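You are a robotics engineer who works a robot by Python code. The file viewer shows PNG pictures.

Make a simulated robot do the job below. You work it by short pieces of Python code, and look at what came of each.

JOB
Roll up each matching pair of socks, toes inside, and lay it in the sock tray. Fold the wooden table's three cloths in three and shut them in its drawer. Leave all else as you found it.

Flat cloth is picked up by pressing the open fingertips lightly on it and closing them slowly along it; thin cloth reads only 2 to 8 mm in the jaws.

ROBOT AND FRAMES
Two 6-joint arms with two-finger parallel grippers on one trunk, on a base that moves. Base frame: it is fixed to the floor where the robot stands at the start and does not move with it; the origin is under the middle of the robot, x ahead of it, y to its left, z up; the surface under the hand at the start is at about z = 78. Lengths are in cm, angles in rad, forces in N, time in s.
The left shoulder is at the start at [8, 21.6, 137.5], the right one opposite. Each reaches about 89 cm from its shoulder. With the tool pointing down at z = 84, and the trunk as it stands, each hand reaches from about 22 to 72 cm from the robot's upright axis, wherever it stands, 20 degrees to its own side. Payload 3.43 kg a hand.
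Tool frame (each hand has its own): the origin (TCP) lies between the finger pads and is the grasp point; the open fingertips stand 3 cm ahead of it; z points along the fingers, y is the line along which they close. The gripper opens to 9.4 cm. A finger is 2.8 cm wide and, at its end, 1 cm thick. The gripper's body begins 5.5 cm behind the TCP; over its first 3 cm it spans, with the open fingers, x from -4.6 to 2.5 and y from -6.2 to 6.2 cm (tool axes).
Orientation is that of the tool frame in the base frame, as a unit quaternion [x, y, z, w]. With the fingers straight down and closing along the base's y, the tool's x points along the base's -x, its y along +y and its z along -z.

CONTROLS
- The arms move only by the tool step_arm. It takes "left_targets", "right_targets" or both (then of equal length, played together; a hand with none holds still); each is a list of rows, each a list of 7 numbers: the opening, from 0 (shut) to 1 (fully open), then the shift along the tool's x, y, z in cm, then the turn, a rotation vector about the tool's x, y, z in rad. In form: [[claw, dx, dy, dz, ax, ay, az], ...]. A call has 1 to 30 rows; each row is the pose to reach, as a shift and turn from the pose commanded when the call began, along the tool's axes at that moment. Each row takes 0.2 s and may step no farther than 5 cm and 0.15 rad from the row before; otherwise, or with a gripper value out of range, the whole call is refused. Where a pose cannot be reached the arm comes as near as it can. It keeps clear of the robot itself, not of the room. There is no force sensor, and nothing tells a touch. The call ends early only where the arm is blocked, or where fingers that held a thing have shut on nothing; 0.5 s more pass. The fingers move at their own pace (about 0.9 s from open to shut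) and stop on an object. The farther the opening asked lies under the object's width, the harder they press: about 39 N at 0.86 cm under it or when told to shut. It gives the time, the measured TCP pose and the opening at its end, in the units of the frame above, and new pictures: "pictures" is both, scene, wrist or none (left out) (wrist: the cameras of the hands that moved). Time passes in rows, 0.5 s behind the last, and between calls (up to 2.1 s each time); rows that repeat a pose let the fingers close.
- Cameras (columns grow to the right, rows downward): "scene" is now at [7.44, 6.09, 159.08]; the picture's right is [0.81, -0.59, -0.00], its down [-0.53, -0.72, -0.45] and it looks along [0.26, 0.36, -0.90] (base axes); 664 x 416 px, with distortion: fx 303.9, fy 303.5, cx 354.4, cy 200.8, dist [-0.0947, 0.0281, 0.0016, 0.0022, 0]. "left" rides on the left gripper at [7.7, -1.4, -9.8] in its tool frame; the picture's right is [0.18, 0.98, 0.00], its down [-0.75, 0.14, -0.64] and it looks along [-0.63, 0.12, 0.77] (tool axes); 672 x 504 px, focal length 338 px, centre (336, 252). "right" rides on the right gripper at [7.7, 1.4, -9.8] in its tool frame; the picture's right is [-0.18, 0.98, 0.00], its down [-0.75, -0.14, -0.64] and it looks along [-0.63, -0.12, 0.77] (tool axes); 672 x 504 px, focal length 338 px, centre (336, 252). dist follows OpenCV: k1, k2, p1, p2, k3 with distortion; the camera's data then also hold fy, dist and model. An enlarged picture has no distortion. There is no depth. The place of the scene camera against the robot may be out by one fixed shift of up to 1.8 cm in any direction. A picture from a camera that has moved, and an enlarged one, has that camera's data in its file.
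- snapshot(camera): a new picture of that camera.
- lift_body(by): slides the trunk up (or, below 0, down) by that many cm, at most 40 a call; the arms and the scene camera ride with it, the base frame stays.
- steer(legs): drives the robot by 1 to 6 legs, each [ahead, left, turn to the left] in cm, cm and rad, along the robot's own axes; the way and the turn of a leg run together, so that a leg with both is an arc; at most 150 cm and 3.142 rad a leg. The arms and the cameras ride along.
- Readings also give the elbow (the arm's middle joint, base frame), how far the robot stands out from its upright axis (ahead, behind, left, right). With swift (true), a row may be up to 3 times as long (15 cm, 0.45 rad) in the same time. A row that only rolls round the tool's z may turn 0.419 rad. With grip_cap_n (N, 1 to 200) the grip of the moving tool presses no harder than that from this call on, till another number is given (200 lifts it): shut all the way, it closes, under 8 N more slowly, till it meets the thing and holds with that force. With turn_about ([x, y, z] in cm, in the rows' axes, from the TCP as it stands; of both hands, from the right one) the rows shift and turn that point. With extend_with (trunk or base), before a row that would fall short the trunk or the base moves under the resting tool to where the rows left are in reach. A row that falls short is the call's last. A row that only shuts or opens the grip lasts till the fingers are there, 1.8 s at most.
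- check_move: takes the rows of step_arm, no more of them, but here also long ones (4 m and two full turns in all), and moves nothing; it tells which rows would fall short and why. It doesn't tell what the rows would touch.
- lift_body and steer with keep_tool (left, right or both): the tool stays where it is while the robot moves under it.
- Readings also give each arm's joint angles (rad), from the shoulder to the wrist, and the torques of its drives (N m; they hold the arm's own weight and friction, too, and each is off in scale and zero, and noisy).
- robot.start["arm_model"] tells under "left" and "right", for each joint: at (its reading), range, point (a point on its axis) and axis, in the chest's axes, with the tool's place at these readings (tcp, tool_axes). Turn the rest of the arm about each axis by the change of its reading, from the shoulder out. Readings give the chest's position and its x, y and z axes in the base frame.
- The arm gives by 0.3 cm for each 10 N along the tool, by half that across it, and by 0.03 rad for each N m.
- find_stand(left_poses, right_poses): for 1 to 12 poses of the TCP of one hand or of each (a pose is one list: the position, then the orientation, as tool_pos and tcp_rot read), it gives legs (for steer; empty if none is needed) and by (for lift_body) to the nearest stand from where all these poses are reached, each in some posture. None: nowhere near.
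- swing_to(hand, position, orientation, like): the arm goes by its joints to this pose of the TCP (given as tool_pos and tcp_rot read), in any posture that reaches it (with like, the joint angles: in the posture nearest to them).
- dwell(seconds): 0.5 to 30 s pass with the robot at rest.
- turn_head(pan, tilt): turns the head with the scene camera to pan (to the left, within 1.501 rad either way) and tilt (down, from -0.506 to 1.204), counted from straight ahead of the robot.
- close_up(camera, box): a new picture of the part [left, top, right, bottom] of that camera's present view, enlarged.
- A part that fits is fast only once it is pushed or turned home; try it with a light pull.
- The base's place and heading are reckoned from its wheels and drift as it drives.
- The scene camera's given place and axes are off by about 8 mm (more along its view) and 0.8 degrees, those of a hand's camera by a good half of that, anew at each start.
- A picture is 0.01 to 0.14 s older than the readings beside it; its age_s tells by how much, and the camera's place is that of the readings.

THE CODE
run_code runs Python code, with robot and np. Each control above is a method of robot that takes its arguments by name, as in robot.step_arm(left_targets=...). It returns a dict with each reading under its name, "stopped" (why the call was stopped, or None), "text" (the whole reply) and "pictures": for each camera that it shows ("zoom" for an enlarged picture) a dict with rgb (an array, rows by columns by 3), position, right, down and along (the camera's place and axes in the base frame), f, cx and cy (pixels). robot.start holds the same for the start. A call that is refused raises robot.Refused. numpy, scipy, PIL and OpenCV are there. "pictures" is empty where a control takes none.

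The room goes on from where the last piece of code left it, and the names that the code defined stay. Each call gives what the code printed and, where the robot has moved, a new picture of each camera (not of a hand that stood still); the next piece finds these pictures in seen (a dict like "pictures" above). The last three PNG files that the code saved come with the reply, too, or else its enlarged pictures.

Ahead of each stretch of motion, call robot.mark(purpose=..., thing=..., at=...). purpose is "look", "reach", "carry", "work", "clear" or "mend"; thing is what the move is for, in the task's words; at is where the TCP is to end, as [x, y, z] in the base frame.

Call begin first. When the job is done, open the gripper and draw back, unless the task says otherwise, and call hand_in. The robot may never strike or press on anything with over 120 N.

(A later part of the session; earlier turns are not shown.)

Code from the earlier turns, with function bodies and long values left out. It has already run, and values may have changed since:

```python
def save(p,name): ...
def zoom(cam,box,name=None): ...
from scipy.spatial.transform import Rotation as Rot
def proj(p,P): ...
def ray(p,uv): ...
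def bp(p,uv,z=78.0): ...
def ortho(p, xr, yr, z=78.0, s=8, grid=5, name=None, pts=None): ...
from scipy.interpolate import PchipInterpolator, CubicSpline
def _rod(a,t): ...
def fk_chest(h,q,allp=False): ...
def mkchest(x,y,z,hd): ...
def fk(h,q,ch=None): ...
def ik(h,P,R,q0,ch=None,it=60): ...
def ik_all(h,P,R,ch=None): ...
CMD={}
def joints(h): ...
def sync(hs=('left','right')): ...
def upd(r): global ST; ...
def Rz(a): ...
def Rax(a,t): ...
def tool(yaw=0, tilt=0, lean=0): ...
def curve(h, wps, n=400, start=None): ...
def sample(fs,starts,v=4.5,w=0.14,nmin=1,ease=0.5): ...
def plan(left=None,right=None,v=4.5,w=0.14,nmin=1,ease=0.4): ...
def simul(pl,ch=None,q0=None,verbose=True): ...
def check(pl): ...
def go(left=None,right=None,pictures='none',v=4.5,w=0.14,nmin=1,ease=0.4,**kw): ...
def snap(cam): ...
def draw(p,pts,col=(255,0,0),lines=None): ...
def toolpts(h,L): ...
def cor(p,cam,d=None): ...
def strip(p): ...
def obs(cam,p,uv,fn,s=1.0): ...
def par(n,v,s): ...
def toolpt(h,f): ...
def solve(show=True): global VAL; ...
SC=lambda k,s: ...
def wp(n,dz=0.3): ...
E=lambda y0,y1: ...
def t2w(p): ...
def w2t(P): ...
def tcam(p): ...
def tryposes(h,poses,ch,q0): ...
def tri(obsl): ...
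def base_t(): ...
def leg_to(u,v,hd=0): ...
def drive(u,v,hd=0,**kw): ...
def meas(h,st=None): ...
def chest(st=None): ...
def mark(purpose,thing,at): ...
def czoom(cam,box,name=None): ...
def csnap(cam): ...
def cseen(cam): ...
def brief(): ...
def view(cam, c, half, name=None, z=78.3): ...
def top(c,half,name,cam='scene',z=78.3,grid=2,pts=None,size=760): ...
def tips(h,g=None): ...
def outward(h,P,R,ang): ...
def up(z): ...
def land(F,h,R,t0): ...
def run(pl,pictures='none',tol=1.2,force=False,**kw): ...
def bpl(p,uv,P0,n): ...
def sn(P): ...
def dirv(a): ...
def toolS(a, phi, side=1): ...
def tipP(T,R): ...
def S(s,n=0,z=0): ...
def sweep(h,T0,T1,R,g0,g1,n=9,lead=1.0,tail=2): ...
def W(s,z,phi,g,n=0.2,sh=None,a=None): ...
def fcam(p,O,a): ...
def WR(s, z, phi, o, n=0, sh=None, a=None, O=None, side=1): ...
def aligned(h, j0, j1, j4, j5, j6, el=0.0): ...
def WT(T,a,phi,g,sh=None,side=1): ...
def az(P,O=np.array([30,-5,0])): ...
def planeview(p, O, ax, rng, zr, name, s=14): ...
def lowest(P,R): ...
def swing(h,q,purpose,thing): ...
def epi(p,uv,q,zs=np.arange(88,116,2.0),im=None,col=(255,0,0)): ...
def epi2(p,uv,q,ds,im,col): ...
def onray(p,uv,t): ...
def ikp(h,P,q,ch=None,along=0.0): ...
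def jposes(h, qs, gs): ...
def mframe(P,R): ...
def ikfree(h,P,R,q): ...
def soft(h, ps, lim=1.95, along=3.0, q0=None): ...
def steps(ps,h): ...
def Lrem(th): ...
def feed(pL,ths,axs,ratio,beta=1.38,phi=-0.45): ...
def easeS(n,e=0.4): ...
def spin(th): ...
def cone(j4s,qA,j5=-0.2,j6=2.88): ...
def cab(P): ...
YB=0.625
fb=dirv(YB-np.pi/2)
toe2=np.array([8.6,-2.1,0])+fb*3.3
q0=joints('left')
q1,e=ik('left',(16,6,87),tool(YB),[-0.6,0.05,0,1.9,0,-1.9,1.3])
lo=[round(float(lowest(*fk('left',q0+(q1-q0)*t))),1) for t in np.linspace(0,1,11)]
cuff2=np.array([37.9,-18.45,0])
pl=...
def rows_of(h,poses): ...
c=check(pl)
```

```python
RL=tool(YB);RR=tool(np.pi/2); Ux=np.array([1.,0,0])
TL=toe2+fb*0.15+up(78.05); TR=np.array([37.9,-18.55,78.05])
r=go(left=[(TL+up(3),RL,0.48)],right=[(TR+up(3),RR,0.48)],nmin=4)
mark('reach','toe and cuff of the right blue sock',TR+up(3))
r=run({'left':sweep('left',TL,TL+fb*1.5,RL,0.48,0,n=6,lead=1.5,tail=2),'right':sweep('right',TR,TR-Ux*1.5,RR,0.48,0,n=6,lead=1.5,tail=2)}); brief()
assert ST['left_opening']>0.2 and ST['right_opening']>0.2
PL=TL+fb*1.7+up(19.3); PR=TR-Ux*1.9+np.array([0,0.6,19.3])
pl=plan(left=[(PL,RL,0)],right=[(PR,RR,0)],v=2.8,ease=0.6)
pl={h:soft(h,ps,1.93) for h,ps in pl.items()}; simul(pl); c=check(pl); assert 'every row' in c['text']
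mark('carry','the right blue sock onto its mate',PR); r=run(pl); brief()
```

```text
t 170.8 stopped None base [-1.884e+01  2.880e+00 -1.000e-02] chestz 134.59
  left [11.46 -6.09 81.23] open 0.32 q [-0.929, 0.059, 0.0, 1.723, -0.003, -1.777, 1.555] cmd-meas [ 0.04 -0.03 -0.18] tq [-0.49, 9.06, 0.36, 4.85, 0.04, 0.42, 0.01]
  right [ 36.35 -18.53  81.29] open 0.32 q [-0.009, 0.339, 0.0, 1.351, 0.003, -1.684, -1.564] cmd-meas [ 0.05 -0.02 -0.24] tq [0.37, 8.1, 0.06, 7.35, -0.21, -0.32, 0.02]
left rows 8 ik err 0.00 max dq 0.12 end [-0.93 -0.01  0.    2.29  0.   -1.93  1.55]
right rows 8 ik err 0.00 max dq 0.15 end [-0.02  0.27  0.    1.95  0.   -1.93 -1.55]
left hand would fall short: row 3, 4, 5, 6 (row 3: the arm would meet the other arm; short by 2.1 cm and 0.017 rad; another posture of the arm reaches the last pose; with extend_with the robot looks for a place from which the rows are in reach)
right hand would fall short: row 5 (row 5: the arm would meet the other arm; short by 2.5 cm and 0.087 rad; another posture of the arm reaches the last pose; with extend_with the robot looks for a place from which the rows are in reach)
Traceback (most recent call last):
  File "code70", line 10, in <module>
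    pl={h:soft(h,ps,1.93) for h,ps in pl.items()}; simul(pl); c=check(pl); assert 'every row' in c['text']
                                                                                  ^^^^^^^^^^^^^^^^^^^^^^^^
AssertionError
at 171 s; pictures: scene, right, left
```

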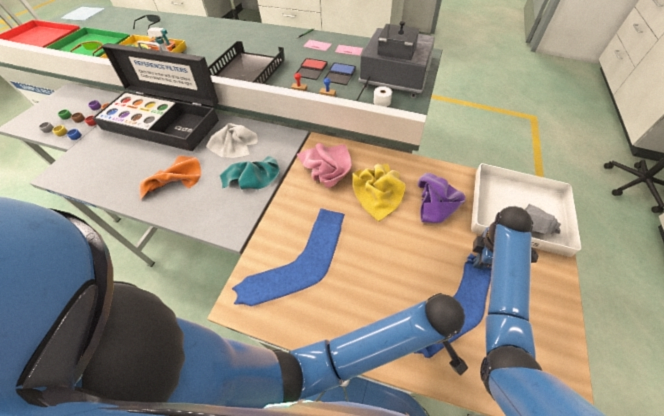

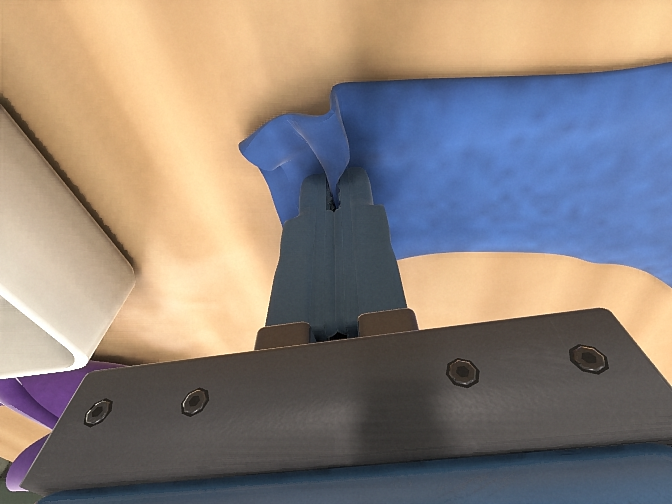

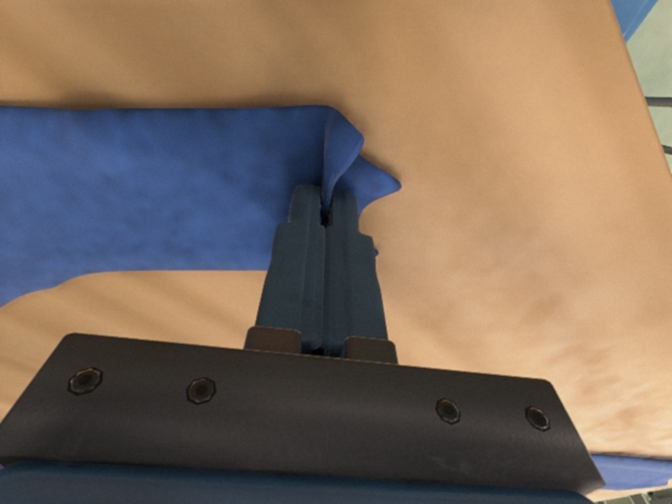

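```python
sh=np.array([3.5,6.0,0])
pl=plan(left=[(CMD['left'][0]+up(2.5)+sh*0.2,RL,0),(PL+sh,RL,0)],right=[(CMD['right'][0]+up(2.5)+sh*0.1,RR,0),(PR+sh+np.array([0.5,-0.5,0]),RR,0)],v=2.8,ease=0.6)
pl={h:soft(h,ps,1.93) for h,ps in pl.items()}; simul(pl); c=check(pl); assert 'every row' in c['text']
mark('carry','the right blue sock onto its mate',PR+sh); r=run(pl); brief()
mark('carry','the right blue sock onto its mate',PR+sh+np.array([-6,26,0]))
r=drive(-25,29); brief()
p1=top((23,33),20,'o2.png'); pl_=csnap('left'); pr_=csnap('right')
```

```text
left rows 9 ik err 0.00 max dq 0.11 end [-0.75 -0.06  0.    2.35  0.   -1.93  1.38]
right rows 9 ik err 0.01 max dq 0.10 end [-0.13  0.41  0.    1.74  0.   -1.93 -1.45]
every row is in reach
t 173.0 stopped None base [-1.884e+01  2.880e+00 -1.000e-02] chestz 134.59
  left [14.3   0.46 97.16] open 0.32 q [-0.75, -0.066, 0.0, 2.358, -0.002, -1.932, 1.379] cmd-meas [ 0.04 -0.01 -0.  ] tq [-0.11, 7.41, 0.4, 5.71, -0.08, 0.38, 0.0]
  right [ 39.2  -12.46  97.38] open 0.32 q [-0.131, 0.412, 0.0, 1.745, -0.002, -1.941, -1.442] cmd-meas [ 0.16 -0.07 -0.1 ] tq [0.24, 10.68, -0.24, 8.34, 0.06, 0.13, -0.02]
stopped None base in table frame [-2.54027131e+01  2.80362020e+01 -1.16437291e-03]
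t 175.8 stopped None base [-25.4   28.04  -0.  ] chestz 134.59
  left [ 7.9  26.19 97.13] open 0.32 q [-0.75, -0.066, 0.0, 2.358, -0.002, -1.932, 1.379] cmd-meas [0. 0. 0.] tq [0.47, 6.57, 0.42, 6.14, 0.06, 0.57, -0.06]
  right [32.81 13.3  97.38] open 0.32 q [-0.131, 0.408, 0.0, 1.751, -0.003, -1.936, -1.443] cmd-meas [0. 0. 0.] tq [-0.73, 10.56, -0.28, 8.43, -0.14, 0.14, 0.04]
at 176 s; pictures: scene, right, left, o2.png
```

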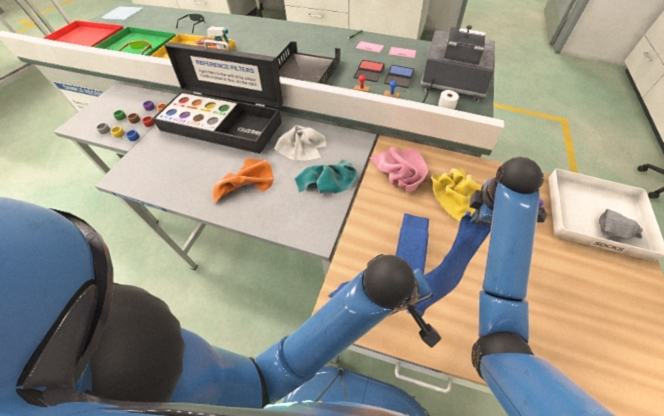

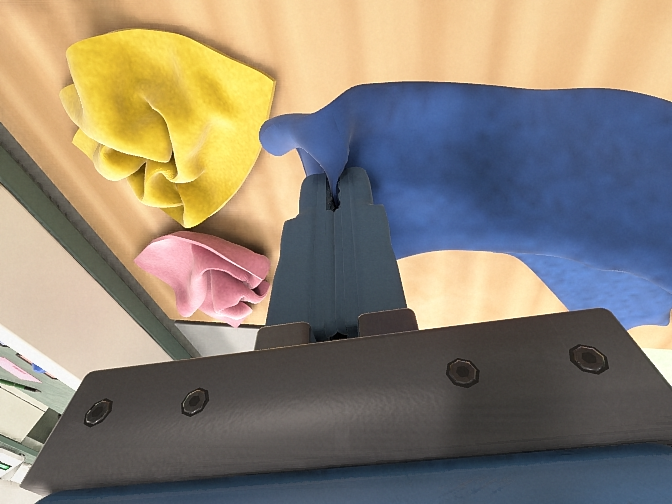

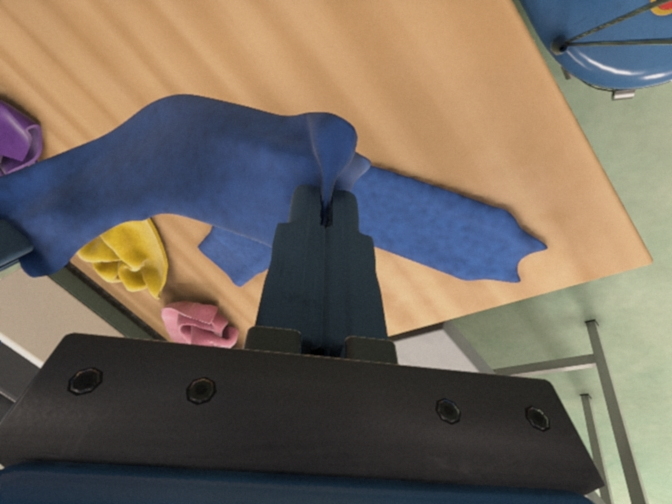

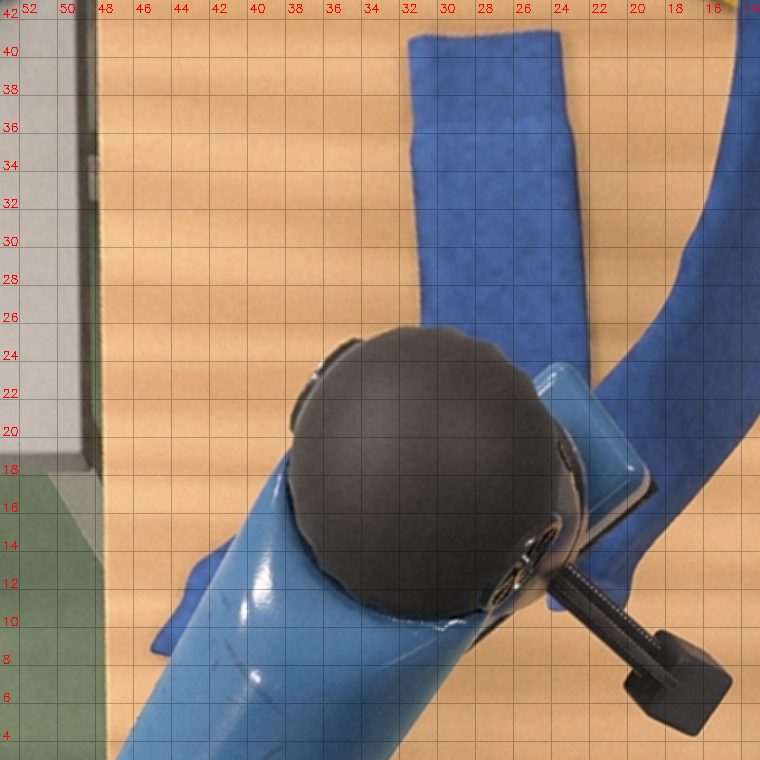

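```python
print(np.round(bp(pl_,[(547,248),(520,282),(199,246),(241,286)],78.3),1))
fb1=np.array([0.6,-0.8,0]); FL=np.array([7.6,42.7,81.75])+fb1*5.1; FR=np.array([35.9,27.3,81.75]); nh=np.array([-0.41,-0.91,0])
def land2(F,R):
    return [(F+nh*lat+up(z),R,0,s) for lat,z,s in((6.8,12.5,3.5),(5.8,9.8,1.3),(2.6,7.0,1.6),(0.6,3.5,1.5),(0,0,1.5))]
pl=plan(left=land2(FL,tool(YB+0.02)),right=land2(FR,tool(np.pi/2+0.04)),v=2.6)
pl={h:soft(h,ps,1.93) for h,ps in pl.items()}; simul(pl); print(steps(pl['left'],'left'),steps(pl['right'],'right'))
c=check(pl)
```

```text
[[ 5.5 42.6 78.3]
 [ 9.  45.3 78.3]
 [41.4 23.3 78.3]
 [41.5 31.3 78.3]]
left rows 12 ik err 0.00 max dq 0.08 end [-0.38 -0.14  0.    1.95 -0.   -1.81  1.03]
right rows 12 ik err 0.00 max dq 0.12 end [-0.37  0.7   0.    0.77  0.   -1.47 -1.24]
(np.float64(2.45), 0.062) (np.float64(2.48), 0.064)
every row is in reach
at 176 s; pictures: scene
```

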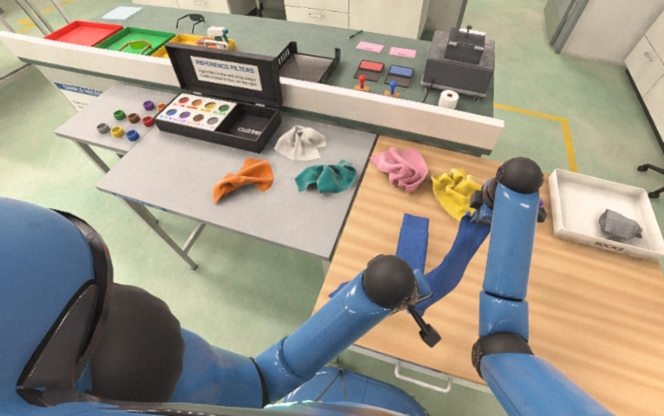

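```python
mark('carry','the right blue sock onto its mate',FR); r=run(pl); brief()
p1=top((23,33),20,'o2.png')
ortho(csnap('right'),(24,46),(16,38),z=78.4,s=28,grid=2,name='o3.png',pts=tips('right'))
```

```text
t 178.6 stopped None base [-25.4   28.02  -0.  ] chestz 134.59
  left [10.68 38.5  81.74] open 0.32 q [-0.38, -0.138, 0.0, 1.953, -0.002, -1.815, 1.025] cmd-meas [-0.02  0.12  0.01] tq [-0.14, 5.67, 0.38, 6.64, -0.11, 0.05, 0.01]
  right [35.96 27.19 81.74] open 0.32 q [-0.368, 0.698, 0.0, 0.77, 0.0, -1.468, -1.243] cmd-meas [-0.06  0.11  0.01] tq [0.12, 13.05, -0.22, 9.05, 0.0, -0.17, 0.02]
at 179 s; pictures: scene, right, left, o2.png, o3.png
```

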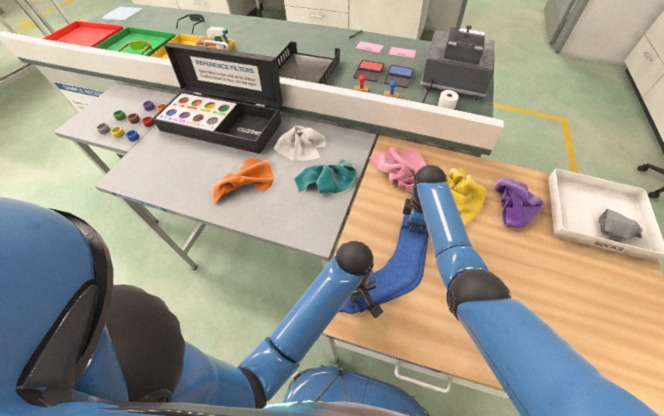

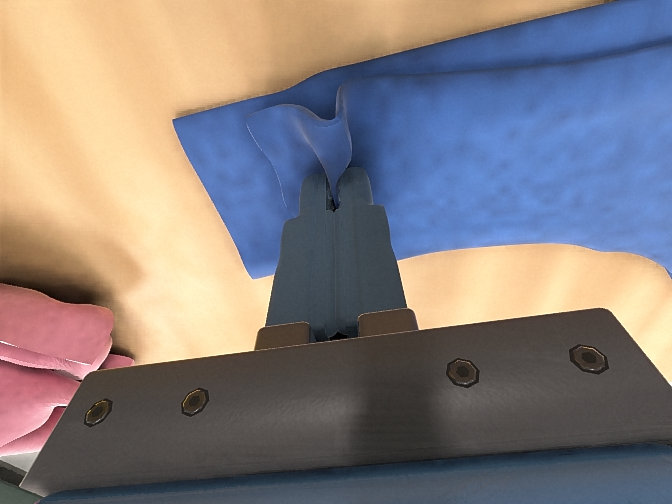

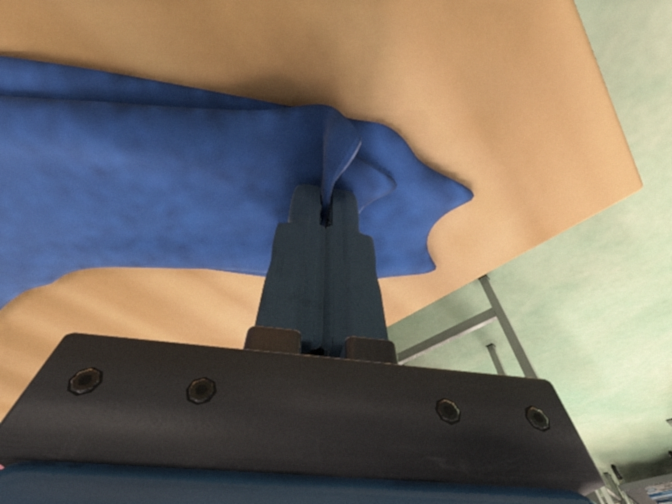

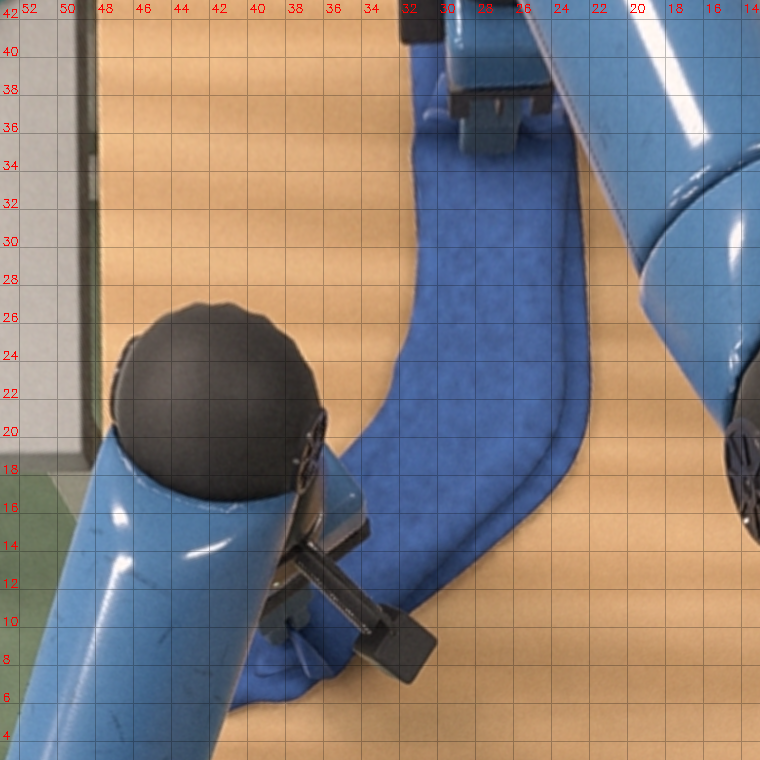

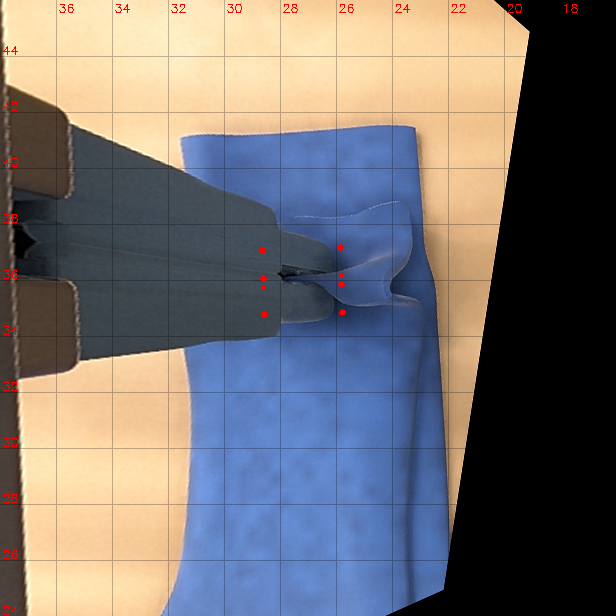

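```python
Rc=toolS(0.04,0.04); Tc=np.array([37.5,27.35,78.15])
pl=plan(left=[(FL-fb1*0.6+up(0.3),None,0.35,1.5),(FL-fb1*1.6+up(2.0),None,0.5,2),((10,50,87),tool(0.3),0.5,5)],
        right=[(tipP(Tc+np.array([-1.2,0,0.9]),Rc),Rc,0.35,1.5),(tipP(Tc+up(1.5),Rc),Rc,0.54,3),(tipP(Tc+up(1.3),Rc),Rc,0.54,1.5),(tipP(Tc,Rc),Rc,0.54,2.5)],nmin=10,ease=0.1)
pl['left']=soft('left',pl['left']); c=check(pl); assert 'every row' in c['text']
mark('reach','both cuffs of the blue socks',tipP(Tc,Rc)); r=run(pl); brief()
x=czoom('right',[160,40,540,325],'z1.png')
r=run({'right':sweep('right',Tc,Tc+np.array([-1.0,0,0.1]),Rc,0.54,0.0,n=6,lead=1,tail=2)}); brief()
x=czoom('right',[160,40,540,325],'z2.png')
```

```text
every row is in reach
t 181.4 stopped None base [-25.4   28.02  -0.  ] chestz 134.59
  left [ 9.9  49.92 86.97] open 4.64 q [0.005, -0.206, 0.0, 2.18, -0.002, -1.948, 0.293] cmd-meas [0.03 0.08 0.03] tq [-0.16, 4.93, 0.31, 6.4, -0.11, 0.05, -0.01]
  right [37.67 27.28 81.41] open 4.93 q [-0.354, 0.888, 0.0, 0.389, 0.01, -1.314, -1.258] cmd-meas [-0.05  0.08 -0.26] tq [-0.33, 12.79, -0.14, 7.58, 0.03, 0.01, 0.03]
t 183.6 stopped None base [-25.4   28.02  -0.  ] chestz 134.59
  left [ 9.91 49.91 86.97] open 4.64 q [0.003, -0.204, 0.0, 2.18, -0.002, -1.948, 0.297] cmd-meas [0.01 0.09 0.03] tq [0.15, 4.9, 0.38, 6.37, -0.04, 0.05, -0.05]
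  right [36.78 27.27 81.48] open 0.76 q [-0.358, 0.796, 0.0, 0.574, 0.017, -1.407, -1.257] cmd-meas [-0.16  0.09 -0.23] tq [-0.46, 11.64, -0.13, 6.48, 0.03, -0.39, 0.05]
at 184 s; pictures: scene, right, left, z1.png, z2.png
```

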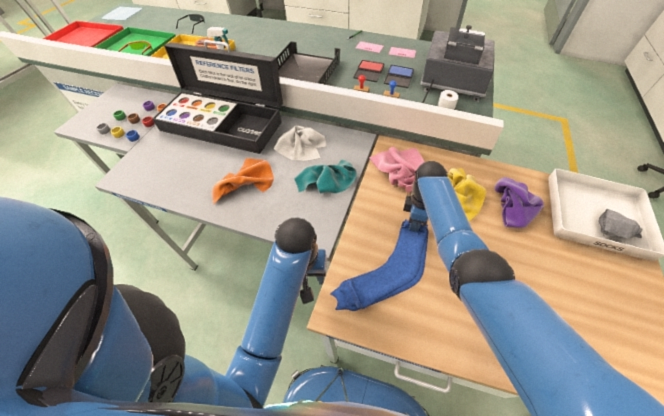

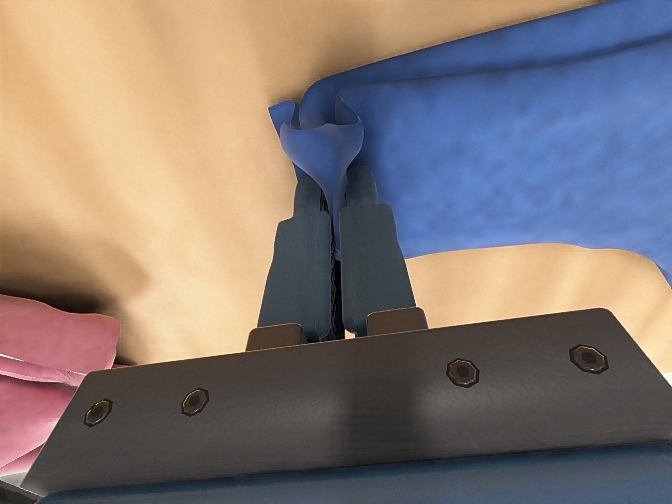

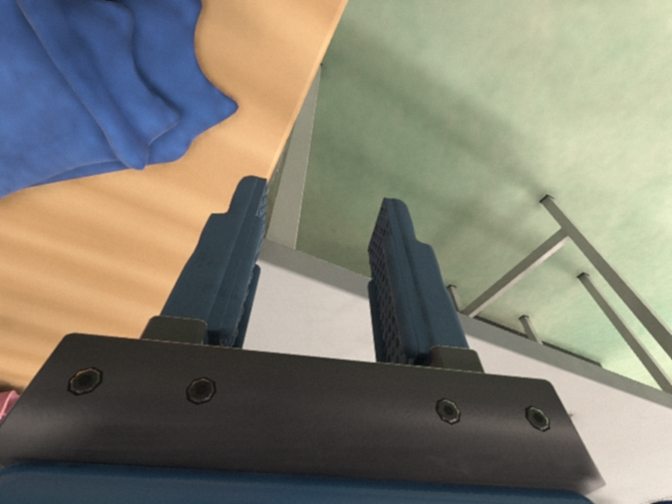

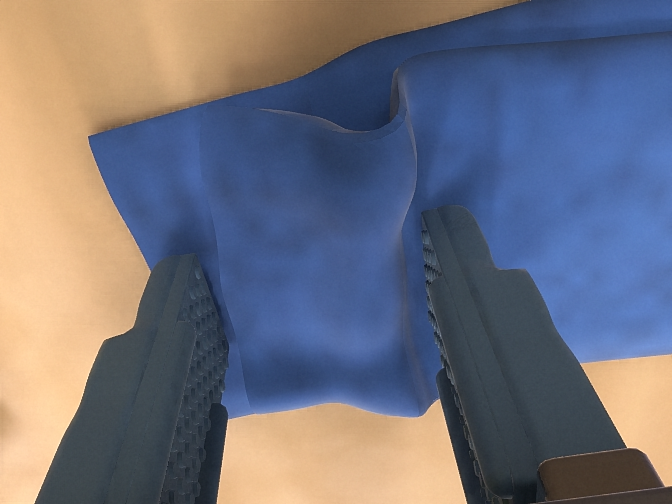

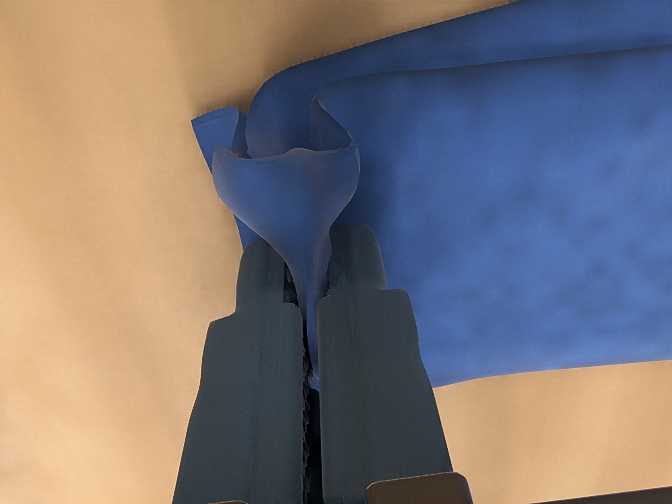

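```python
pl=plan(right=[WT((35.5,27.3,83),0.04,-0.1,0),WT((29,27,96),0.08,-0.6,0),WT((27,26,112),0.08,-1.1,0),WT((33.6,20.0,134.0),-0.05,-1.5,0)],v=3.2,ease=0.5)
pl['right']=soft('right',pl['right']); simul(pl); c=check(pl); assert 'every row' in c['text']
mark('carry','the blue socks to the left hand',pl['right'][-1][0]); r=run(pl); brief()
y=view('scene',(38,25),14,'z1.png',z=108)
qs=aligned('left',-0.47,-0.25,-2.78,-0.3,-2.93,el=0.06); q0=joints('left')
print([ (np.round(fk('left',q0+(qs-q0)*t)[0]).tolist(),round(float(lowest(*fk('left',q0+(qs-q0)*t))),1)) for t in np.linspace(0,1,11)])
```

```text
right rows 23 ik err 0.01 max dq 0.21 end [-0.48  0.53  0.    2.41 -0.53 -1.47 -1.47]
every row is in reach
t 188.9 stopped None base [-25.4   28.02  -0.  ] chestz 134.59
  left [ 9.94 49.92 86.95] open 4.64 q [0.003, -0.204, 0.0, 2.18, -0.002, -1.948, 0.297] cmd-meas [-0.01  0.08  0.05] tq [0.17, 5.0, 0.3, 6.37, -0.02, 0.04, -0.05]
  right [ 30.68  20.03 134.22] open 0.65 q [-0.48, 0.532, 0.0, 2.416, -0.531, -1.475, -1.47] cmd-meas [-0.06  0.12 -0.01] tq [-0.54, 9.14, -0.32, 5.22, -0.28, 1.13, 0.04]
[([10.0, 50.0, 87.0], 83.9), ([13.0, 54.0, 87.0], 82.3), ([15.0, 58.0, 89.0], 82.8), ([18.0, 60.0, 92.0], 85.4), ([20.0, 61.0, 96.0], 90.1), ([22.0, 59.0, 101.0], 94.2), ([24.0, 55.0, 105.0], 94.8), ([25.0, 50.0, 108.0], 93.4), ([25.0, 43.0, 108.0], 92.3), ([25.0, 37.0, 107.0], 91.2), ([24.0, 31.0, 104.0], 88.8)]
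at 190 s; pictures: scene, right, z1.png
```

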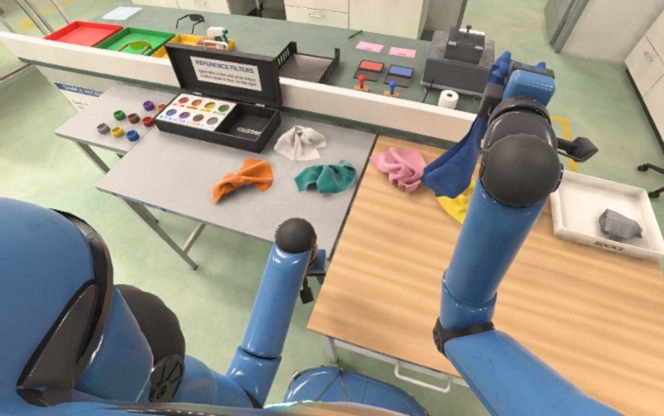

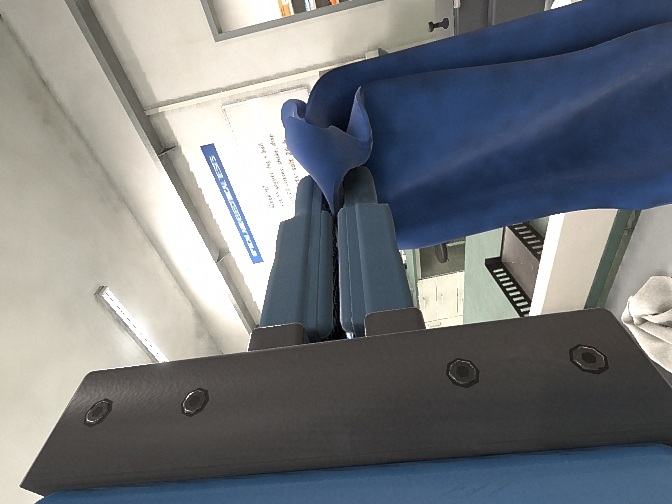

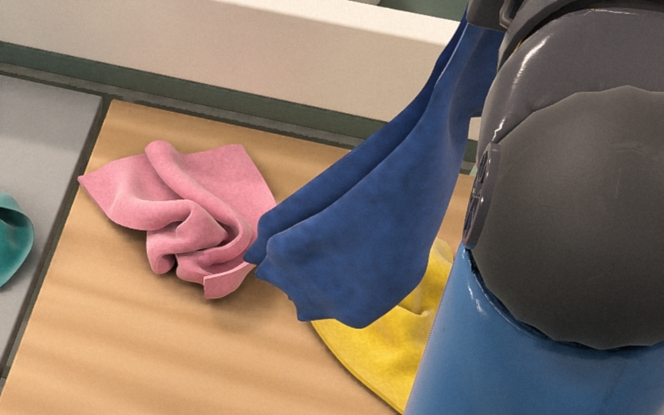

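```python
y=czoom('scene',[405,135,495,205],'z1.png')
ys=view('scene',(38,25),14,None,z=108)
print('up spike',np.round(bp(ys,(256,275),105),1),'low spike',np.round(bp(ys,(298,320),103.4),1),'far up',np.round(bp(ys,(244,259),105.5),1),'shoulder',np.round(bp(ys,(362,328),105.3),1),'heel',np.round(bp(ys,(422,283),114.5),1))
```

```text
up spike [ 31.1  29.3 105. ] low spike [ 29.6  25.9 103.4] far up [ 31.7  30.3 105.5] shoulder [ 28.7  22.2 105.3] heel [ 25.2  21.1 114.5]
at 191 s; pictures: z1.png
```

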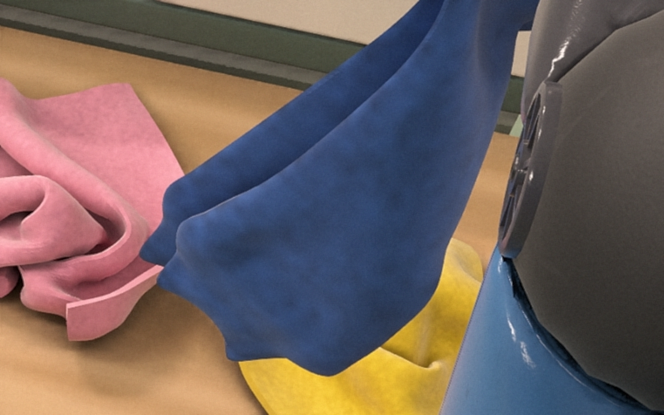

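```python
pl=plan(right=[WT((32.0,20.0,133.8),-1.27,-1.5,0)],w=0.09,ease=0.8); simul(pl); c=check(pl); assert 'every row' in c['text']
mark('carry','the blue socks to the left hand',pl['right'][-1][0]); r=run(pl); brief()
y=view('scene',(38,25),14,'z1.png',z=108)
print(w2t(ST['right_elbow']))
```

```text
right rows 19 ik err 0.01 max dq 0.11 end [-0.7   0.91  0.    1.46 -1.81 -1.89 -0.83]
every row is in reach
t 195.3 stopped None base [-25.4   28.02  -0.  ] chestz 134.59
  left [ 9.96 49.92 86.94] open 4.64 q [0.003, -0.204, 0.0, 2.18, -0.002, -1.948, 0.297] cmd-meas [-0.04  0.08  0.06] tq [0.28, 4.88, 0.35, 6.29, -0.03, 0.03, -0.05]
  right [ 31.16  22.72 134.06] open 0.65 q [-0.696, 0.908, 0.0, 1.466, -1.813, -1.892, -0.827] cmd-meas [-0.05  0.14 -0.05] tq [-0.24, 14.06, -0.15, 6.87, -1.11, 0.65, 0.01]
[  6.06356622  26.39140343 115.2       ]
at 196 s; pictures: scene, right, z1.png
```

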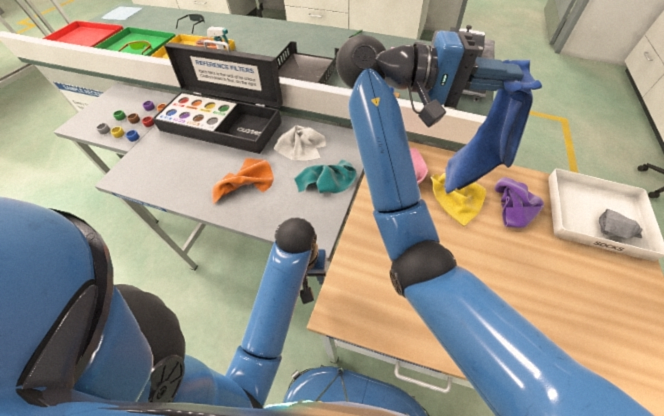

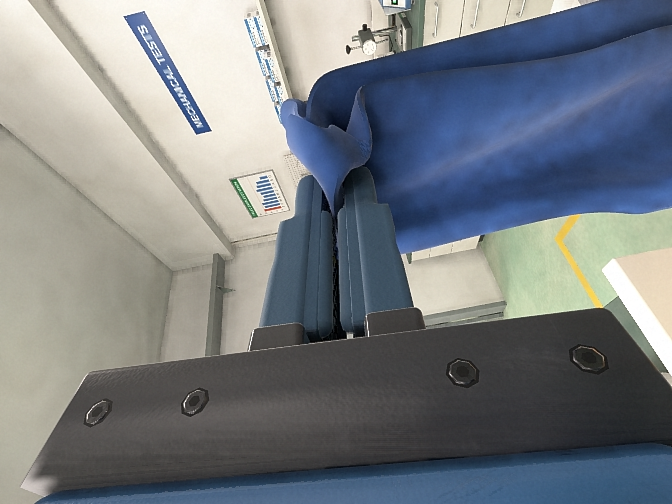

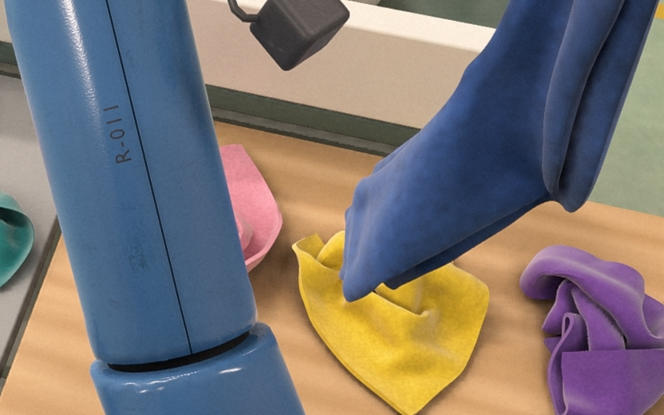

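```python
print(np.round(bp(y,[(350,302),(347,205),(340,275)],104.5),1))
qs=aligned('left',-0.49,-0.27,-2.78,-0.3,-2.93,el=0.05)
r=swing('left',qs,'reach','the hanging toes of the blue socks'); brief()
y=czoom('scene',[425,135,525,205],'z1.png'); x=czoom('left',[180,10,440,205],'z2.png')
```

```text
[[ 31.2  23.1 104.5]
 [ 39.5  24.4 104.5]
 [ 33.2  24.  104.5]]
Traceback (most recent call last):
  File "code78", line 4, in <module>
    r=swing('left',qs,'reach','the hanging toes of the blue socks'); brief()
  File "code41", line 4, in swing
    r=upd(robot.swing_to(hand=h,position=[float(v) for v in t2w(P)],orientation=[float(v) for v in Rot.from_matrix(Rz(TH)@R).as_quat()],like=[float(v) for v in q]))
          ~~~~~~~~~~~~~~^^^^^^^^^^^^^^^^^^^^^^^^^^^^^^^^^^^^^^^^^^^^^^^^^^^^^^^^^^^^^^^^^^^^^^^^^^^^^^^^^^^^^^^^^^^^^^^^^^^^^^^^^^^^^^^^^^^^^^^^^^^^^^^^^^^^^^^^^^^
Refused: it found no way there; nothing moved
at 196 s; pictures: scene
```

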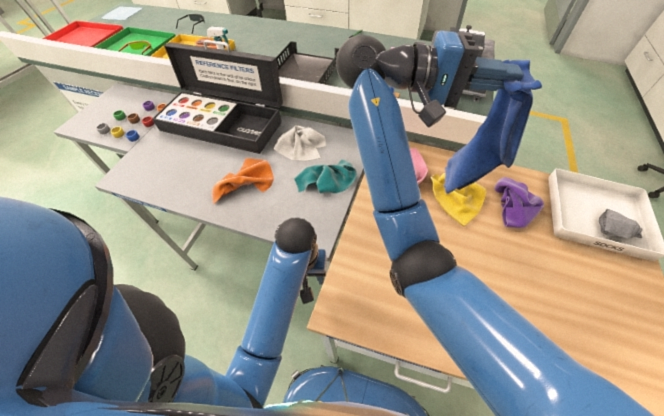

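```python
q0=joints('left'); qm=aligned('left',-0.3,-0.3,-0.5,-0.6,-0.4,el=0.25)
ss=easeS(17,0.3); qs_=[q0+(qm-q0)*s for s in ss]; pL=jposes('left',qs_,[0.5]*len(ss))
print(steps(pL,'left'),[np.round(p[0]).tolist() for p in pL[::4]],min(lowest(p[0],p[1]) for p in pL))
c=check({'left':pL}); assert 'every row' in c['text']
mark('reach','the hanging toes of the blue socks',fk('left',qs)[0]); r=run({'left':pL})
r=swing('left',qs,'reach','the hanging toes of the blue socks'); brief()
y=czoom('scene',[425,135,525,205],'z1.png'); x=czoom('left',[180,10,440,205],'z2.png')
```

```text
(np.float64(1.53), 0.117) [[11.0, 50.0, 87.0], [16.0, 50.0, 87.0], [21.0, 49.0, 90.0], [24.0, 46.0, 94.0], [26.0, 42.0, 97.0]] 83.30875006499407
every row is in reach
Traceback (most recent call last):
  File "code79", line 7, in <module>
    r=swing('left',qs,'reach','the hanging toes of the blue socks'); brief()
  File "code41", line 4, in swing
    r=upd(robot.swing_to(hand=h,position=[float(v) for v in t2w(P)],orientation=[float(v) for v in Rot.from_matrix(Rz(TH)@R).as_quat()],like=[float(v) for v in q]))
          ~~~~~~~~~~~~~~^^^^^^^^^^^^^^^^^^^^^^^^^^^^^^^^^^^^^^^^^^^^^^^^^^^^^^^^^^^^^^^^^^^^^^^^^^^^^^^^^^^^^^^^^^^^^^^^^^^^^^^^^^^^^^^^^^^^^^^^^^^^^^^^^^^^^^^^^^^
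Refused: it found no way there; nothing moved
at 200 s; pictures: scene, left
```

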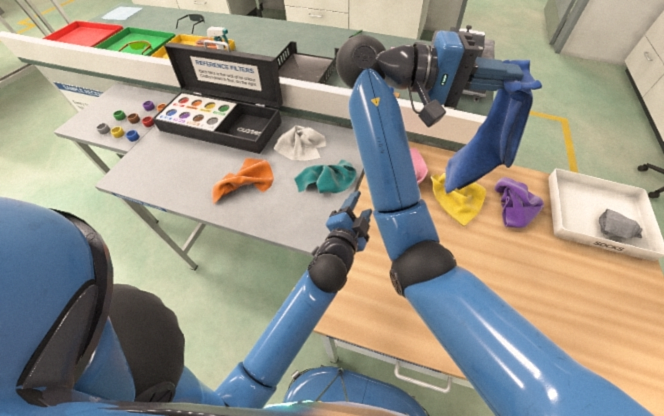

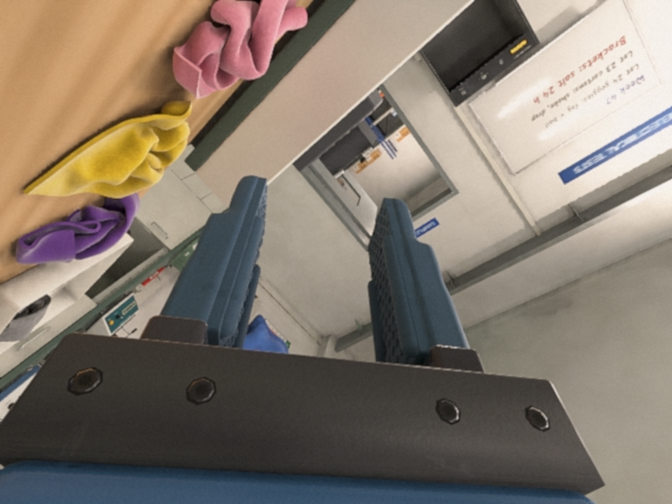

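```python
q0=joints('left'); print(np.round(q0,2),np.round(qs,2))
ss=np.arange(1,25)/24
c=check({'left':jposes('left',[q0+(qs-q0)*s for s in ss],[0.5]*24)})
qb=aligned('left',-0.33,-0.3,-2.78,-0.3,-2.93,el=-0.03); print(fk('left',qb)[0])
c=check({'left':jposes('left',[q0+(qb-q0)*s for s in ss],[0.5]*24)})
```

```text
[-0.3  -0.3   0.    2.12 -0.5  -0.6  -0.41] [-0.49 -0.27  0.    1.89 -2.78 -0.3  -2.93]
every row is in reach
[24.98035079 37.44834373 99.30511199]
every row is in reach
at 200 s; pictures: scene
```

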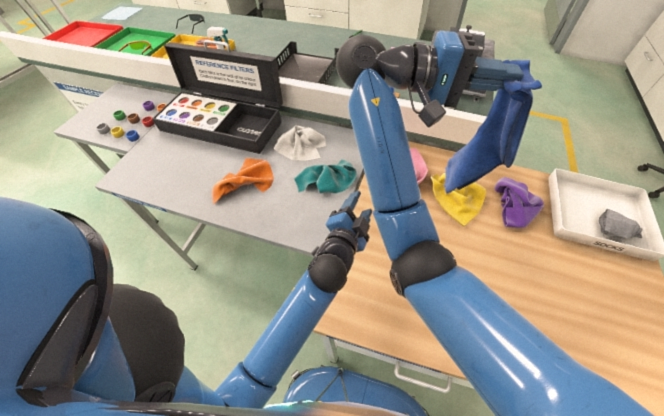

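```python
ss=easeS(37,0.2); pL=jposes('left',[q0+(qs-q0)*s for s in ss],[0.5+0.3*s for s in ss]); print(steps(pL,'left'))
mark('reach','the hanging toes of the blue socks',pL[-1][0]); r=run({'left':pL}); brief()
y=czoom('scene',[425,135,525,205],'z1.png'); x=czoom('left',[180,10,440,205],'z2.png')
```

```text
(np.float64(0.66), 0.141)
t 208.3 stopped None base [-25.4   28.02  -0.  ] chestz 134.59
  left [ 23.28  30.3  103.11] open 7.52 q [-0.492, -0.267, 0.0, 1.883, -2.794, -0.307, -2.916] cmd-meas [-0.03  0.11  0.05] tq [0.55, 4.63, 0.4, 7.75, -0.21, -1.12, -0.01]
  right [ 31.18  22.71 134.01] open 0.65 q [-0.696, 0.908, 0.0, 1.466, -1.812, -1.892, -0.827] cmd-meas [-0.07  0.15  0.  ] tq [-0.15, 13.87, -0.06, 6.97, -1.14, 0.74, 0.05]
at 208 s; pictures: scene, left, z1.png, z2.png
```

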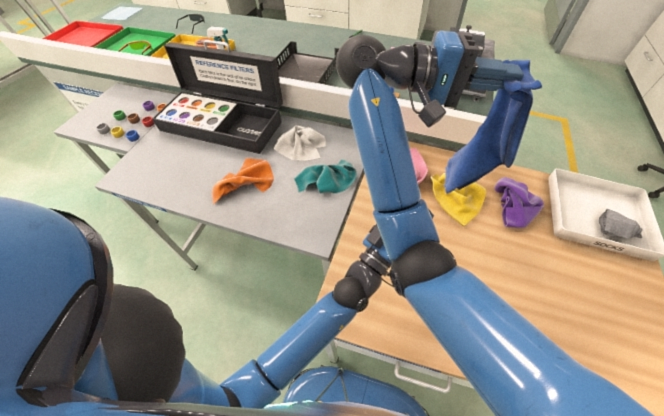

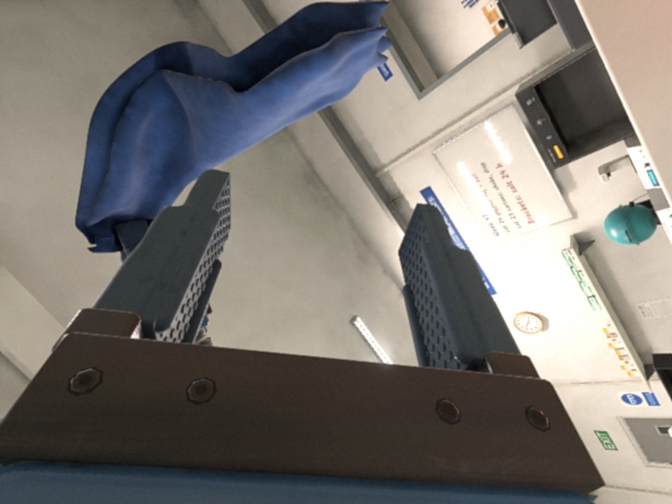

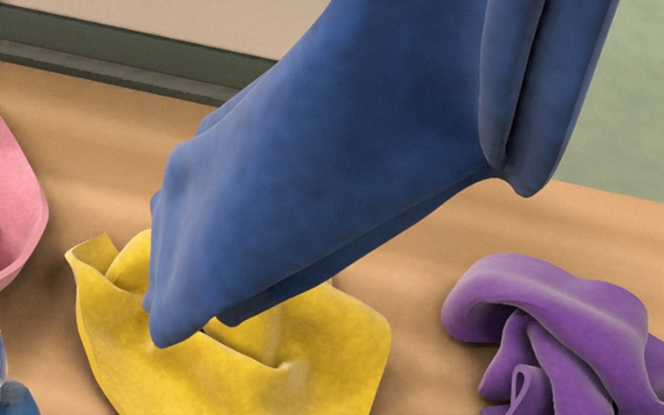

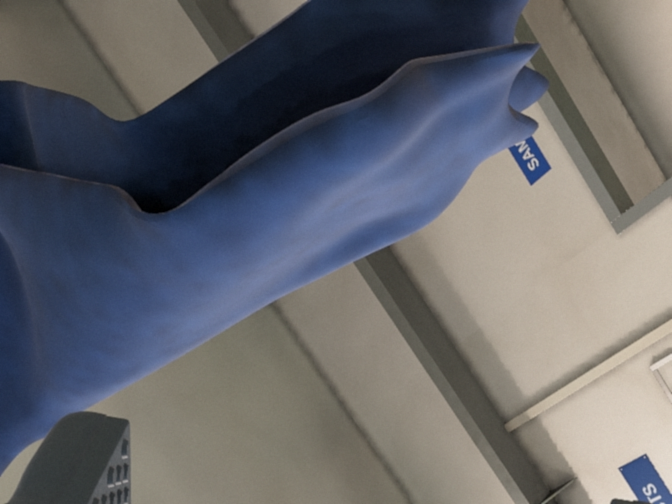

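```python
pl_=csnap('left'); im=y['rgb'].copy()
for p_,uv,col in((x,(538,46),(255,0,0)),(x,(535,127),(0,255,0)),(x,(410,62),(255,255,0)),(pl_,(390,2),(255,0,255)),(pl_,(318,3),(0,255,255)),(x,(547,88),(255,255,255))): epi2(p_,uv,y,np.arange(18,32,1),im,col)
save(im,'z3.png')
Pl_,Rl_=meas('left')
for n,p in(('near spike',tri([(x,(538,46)),(y,(145,308))])),('far spike',tri([(x,(535,127)),(y,(152,200))])),('shoulder',tri([(x,(410,62)),(y,(160,347))])),('far shoulder',tri([(x,(440,210)),(y,(178,148))])),('other shoulder',tri([(pl_,(318,3)),(y,(230,326))])),('heel',tri([(x,(155,212)),(y,(492,172))]))):
    print(n,np.round(p,1),np.round((p-Pl_)@Rl_,1))
```

```text
near spike [ 35.9  23.5 101.1] [ 6.3  2.4 12.8]
far spike [ 39.7  24.3 103.5] [ 4.2  3.5 16.7]
shoulder [ 32.9  22.8 102.4] [ 5.7 -0.2 10.9]
far shoulder [ 39.5  24.1 106.9] [ 1.5  1.5 17.6]
other shoulder [ 34.3  20.4 103. ] [ 6.6 -1.6 13.2]
heel [ 36.   16.6 113.4] [ 1.  -8.9 19.4]
at 208 s; pictures: z3.png
```

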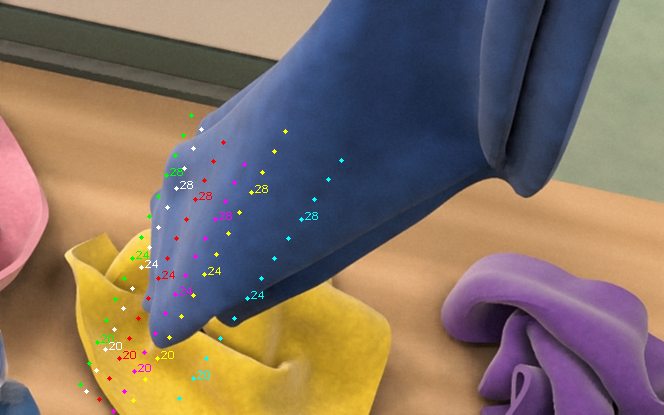

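```python
q0=joints('left'); T0=fk('left',q0)[0]+fk('left',q0)[1][:,2]*3
way=np.array([T0,[28.5,23.2,102.2],[32.3,21.4,102.8]])
f=PchipInterpolator([0,0.6,1],way); n=9; ss=easeS(n,0.5); qs_=[]
for s in ss:
    q=q0.copy(); q[4:]=[-2.77,-0.3-0.13*s,-2.93]; qs_.append(ikp('left',f(s),q,along=3))
ps=jposes('left',qs_,[1.0]*n); print(np.round(qs_[-1],2),ps[-1][1][:,2]); c=check({'left':ps}); assert 'every row' in c['text']
mark('reach','the hanging toes of the blue socks',ps[-1][0]); r=run({'left':ps}); brief()
y=czoom('scene',[415,145,515,215],'z1.png'); x=czoom('left',[140,40,520,325],'z2.png')
```

```text
[-0.58  0.01  0.    1.54 -2.77 -0.43 -2.93] [ 0.84919589 -0.37604435  0.37075192]
every row is in reach
t 210.6 stopped None base [-25.4   28.02  -0.  ] chestz 134.59
  left [ 29.81  22.36 101.64] open 9.4 q [-0.581, 0.012, 0.0, 1.539, -2.766, -0.431, -2.932] cmd-meas [-0.04  0.2   0.05] tq [0.54, 10.0, 0.46, 7.91, -0.12, -1.0, -0.05]
  right [ 31.21  22.7  134.  ] open 0.65 q [-0.696, 0.908, 0.0, 1.466, -1.812, -1.892, -0.827] cmd-meas [-0.1   0.15  0.01] tq [-0.07, 13.95, -0.3, 6.96, -1.21, 0.69, -0.01]
at 211 s; pictures: scene, left, z1.png, z2.png
```

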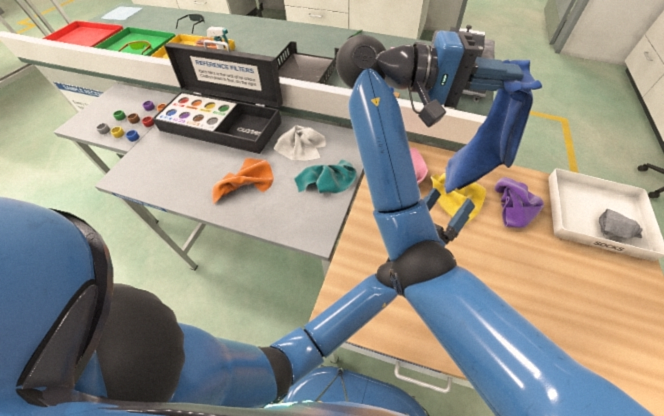

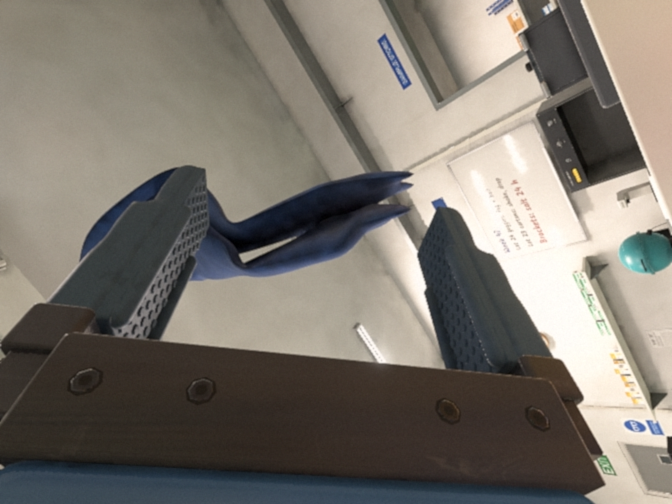

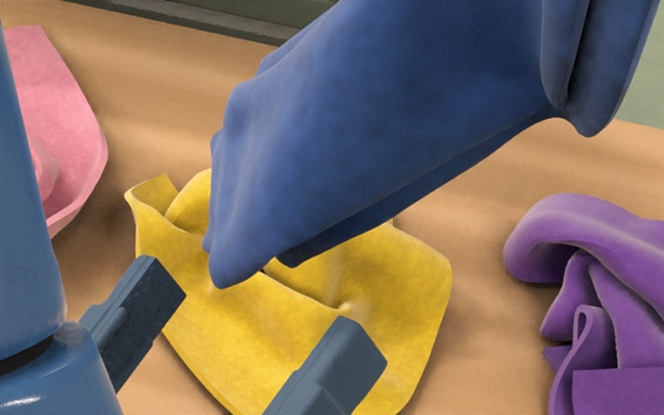

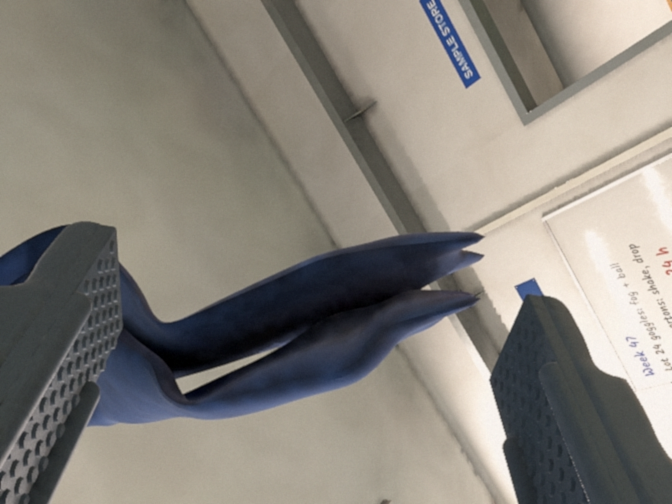

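```python
print('other near',np.round(tri([(x,(484,237)),(pl_,(390,2))]),1),'other far',np.round(tri([(x,(484,256)),(pl_,(391,44))]),1),'near',np.round(tri([(x,(478,299)),(pl_,(388,28))]),1))
q0=joints('left'); T0=fk('left',q0)[0]+fk('left',q0)[1][:,2]*3
f=PchipInterpolator([0,0.5,1],np.array([T0,[35.8,21.7,103.8],[39.0,22.4,105.0]])); n=7; ss=easeS(n,0.5); qs_=[]
for s in ss:
    q=q0.copy(); q[4:]=[-2.77,-0.43,-2.93]; qs_.append(ikp('left',f(s),q,along=3))
ps=jposes('left',qs_,[1.0]*n); c=check({'left':ps}); assert 'every row' in c['text']
mark('reach','the hanging toes of the blue socks',ps[-1][0]); r=run({'left':ps}); brief()
y=czoom('scene',[415,145,515,215],'z1.png'); x=czoom('left',[140,40,520,325],'z2.png')
```

```text
other near [ 37.7  22.3 100.9] other far [ 41.4  23.4 103.2] near [ 36.2  23.5 101.2]
every row is in reach
t 212.3 stopped None base [-25.4   28.02  -0.  ] chestz 134.59
  left [ 36.45  23.16 103.8 ] open 9.4 q [-0.51, 0.166, 0.0, 1.408, -2.763, -0.424, -2.937] cmd-meas [-0.06  0.13  0.01] tq [-0.14, 12.85, 0.36, 7.38, -0.19, -1.11, -0.04]
  right [ 31.2   22.72 134.  ] open 0.65 q [-0.696, 0.908, 0.0, 1.466, -1.812, -1.892, -0.827] cmd-meas [-0.09  0.14  0.01] tq [0.02, 13.94, 0.09, 6.8, -1.21, 0.66, 0.01]
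at 213 s; pictures: scene, left, z1.png, z2.png
```

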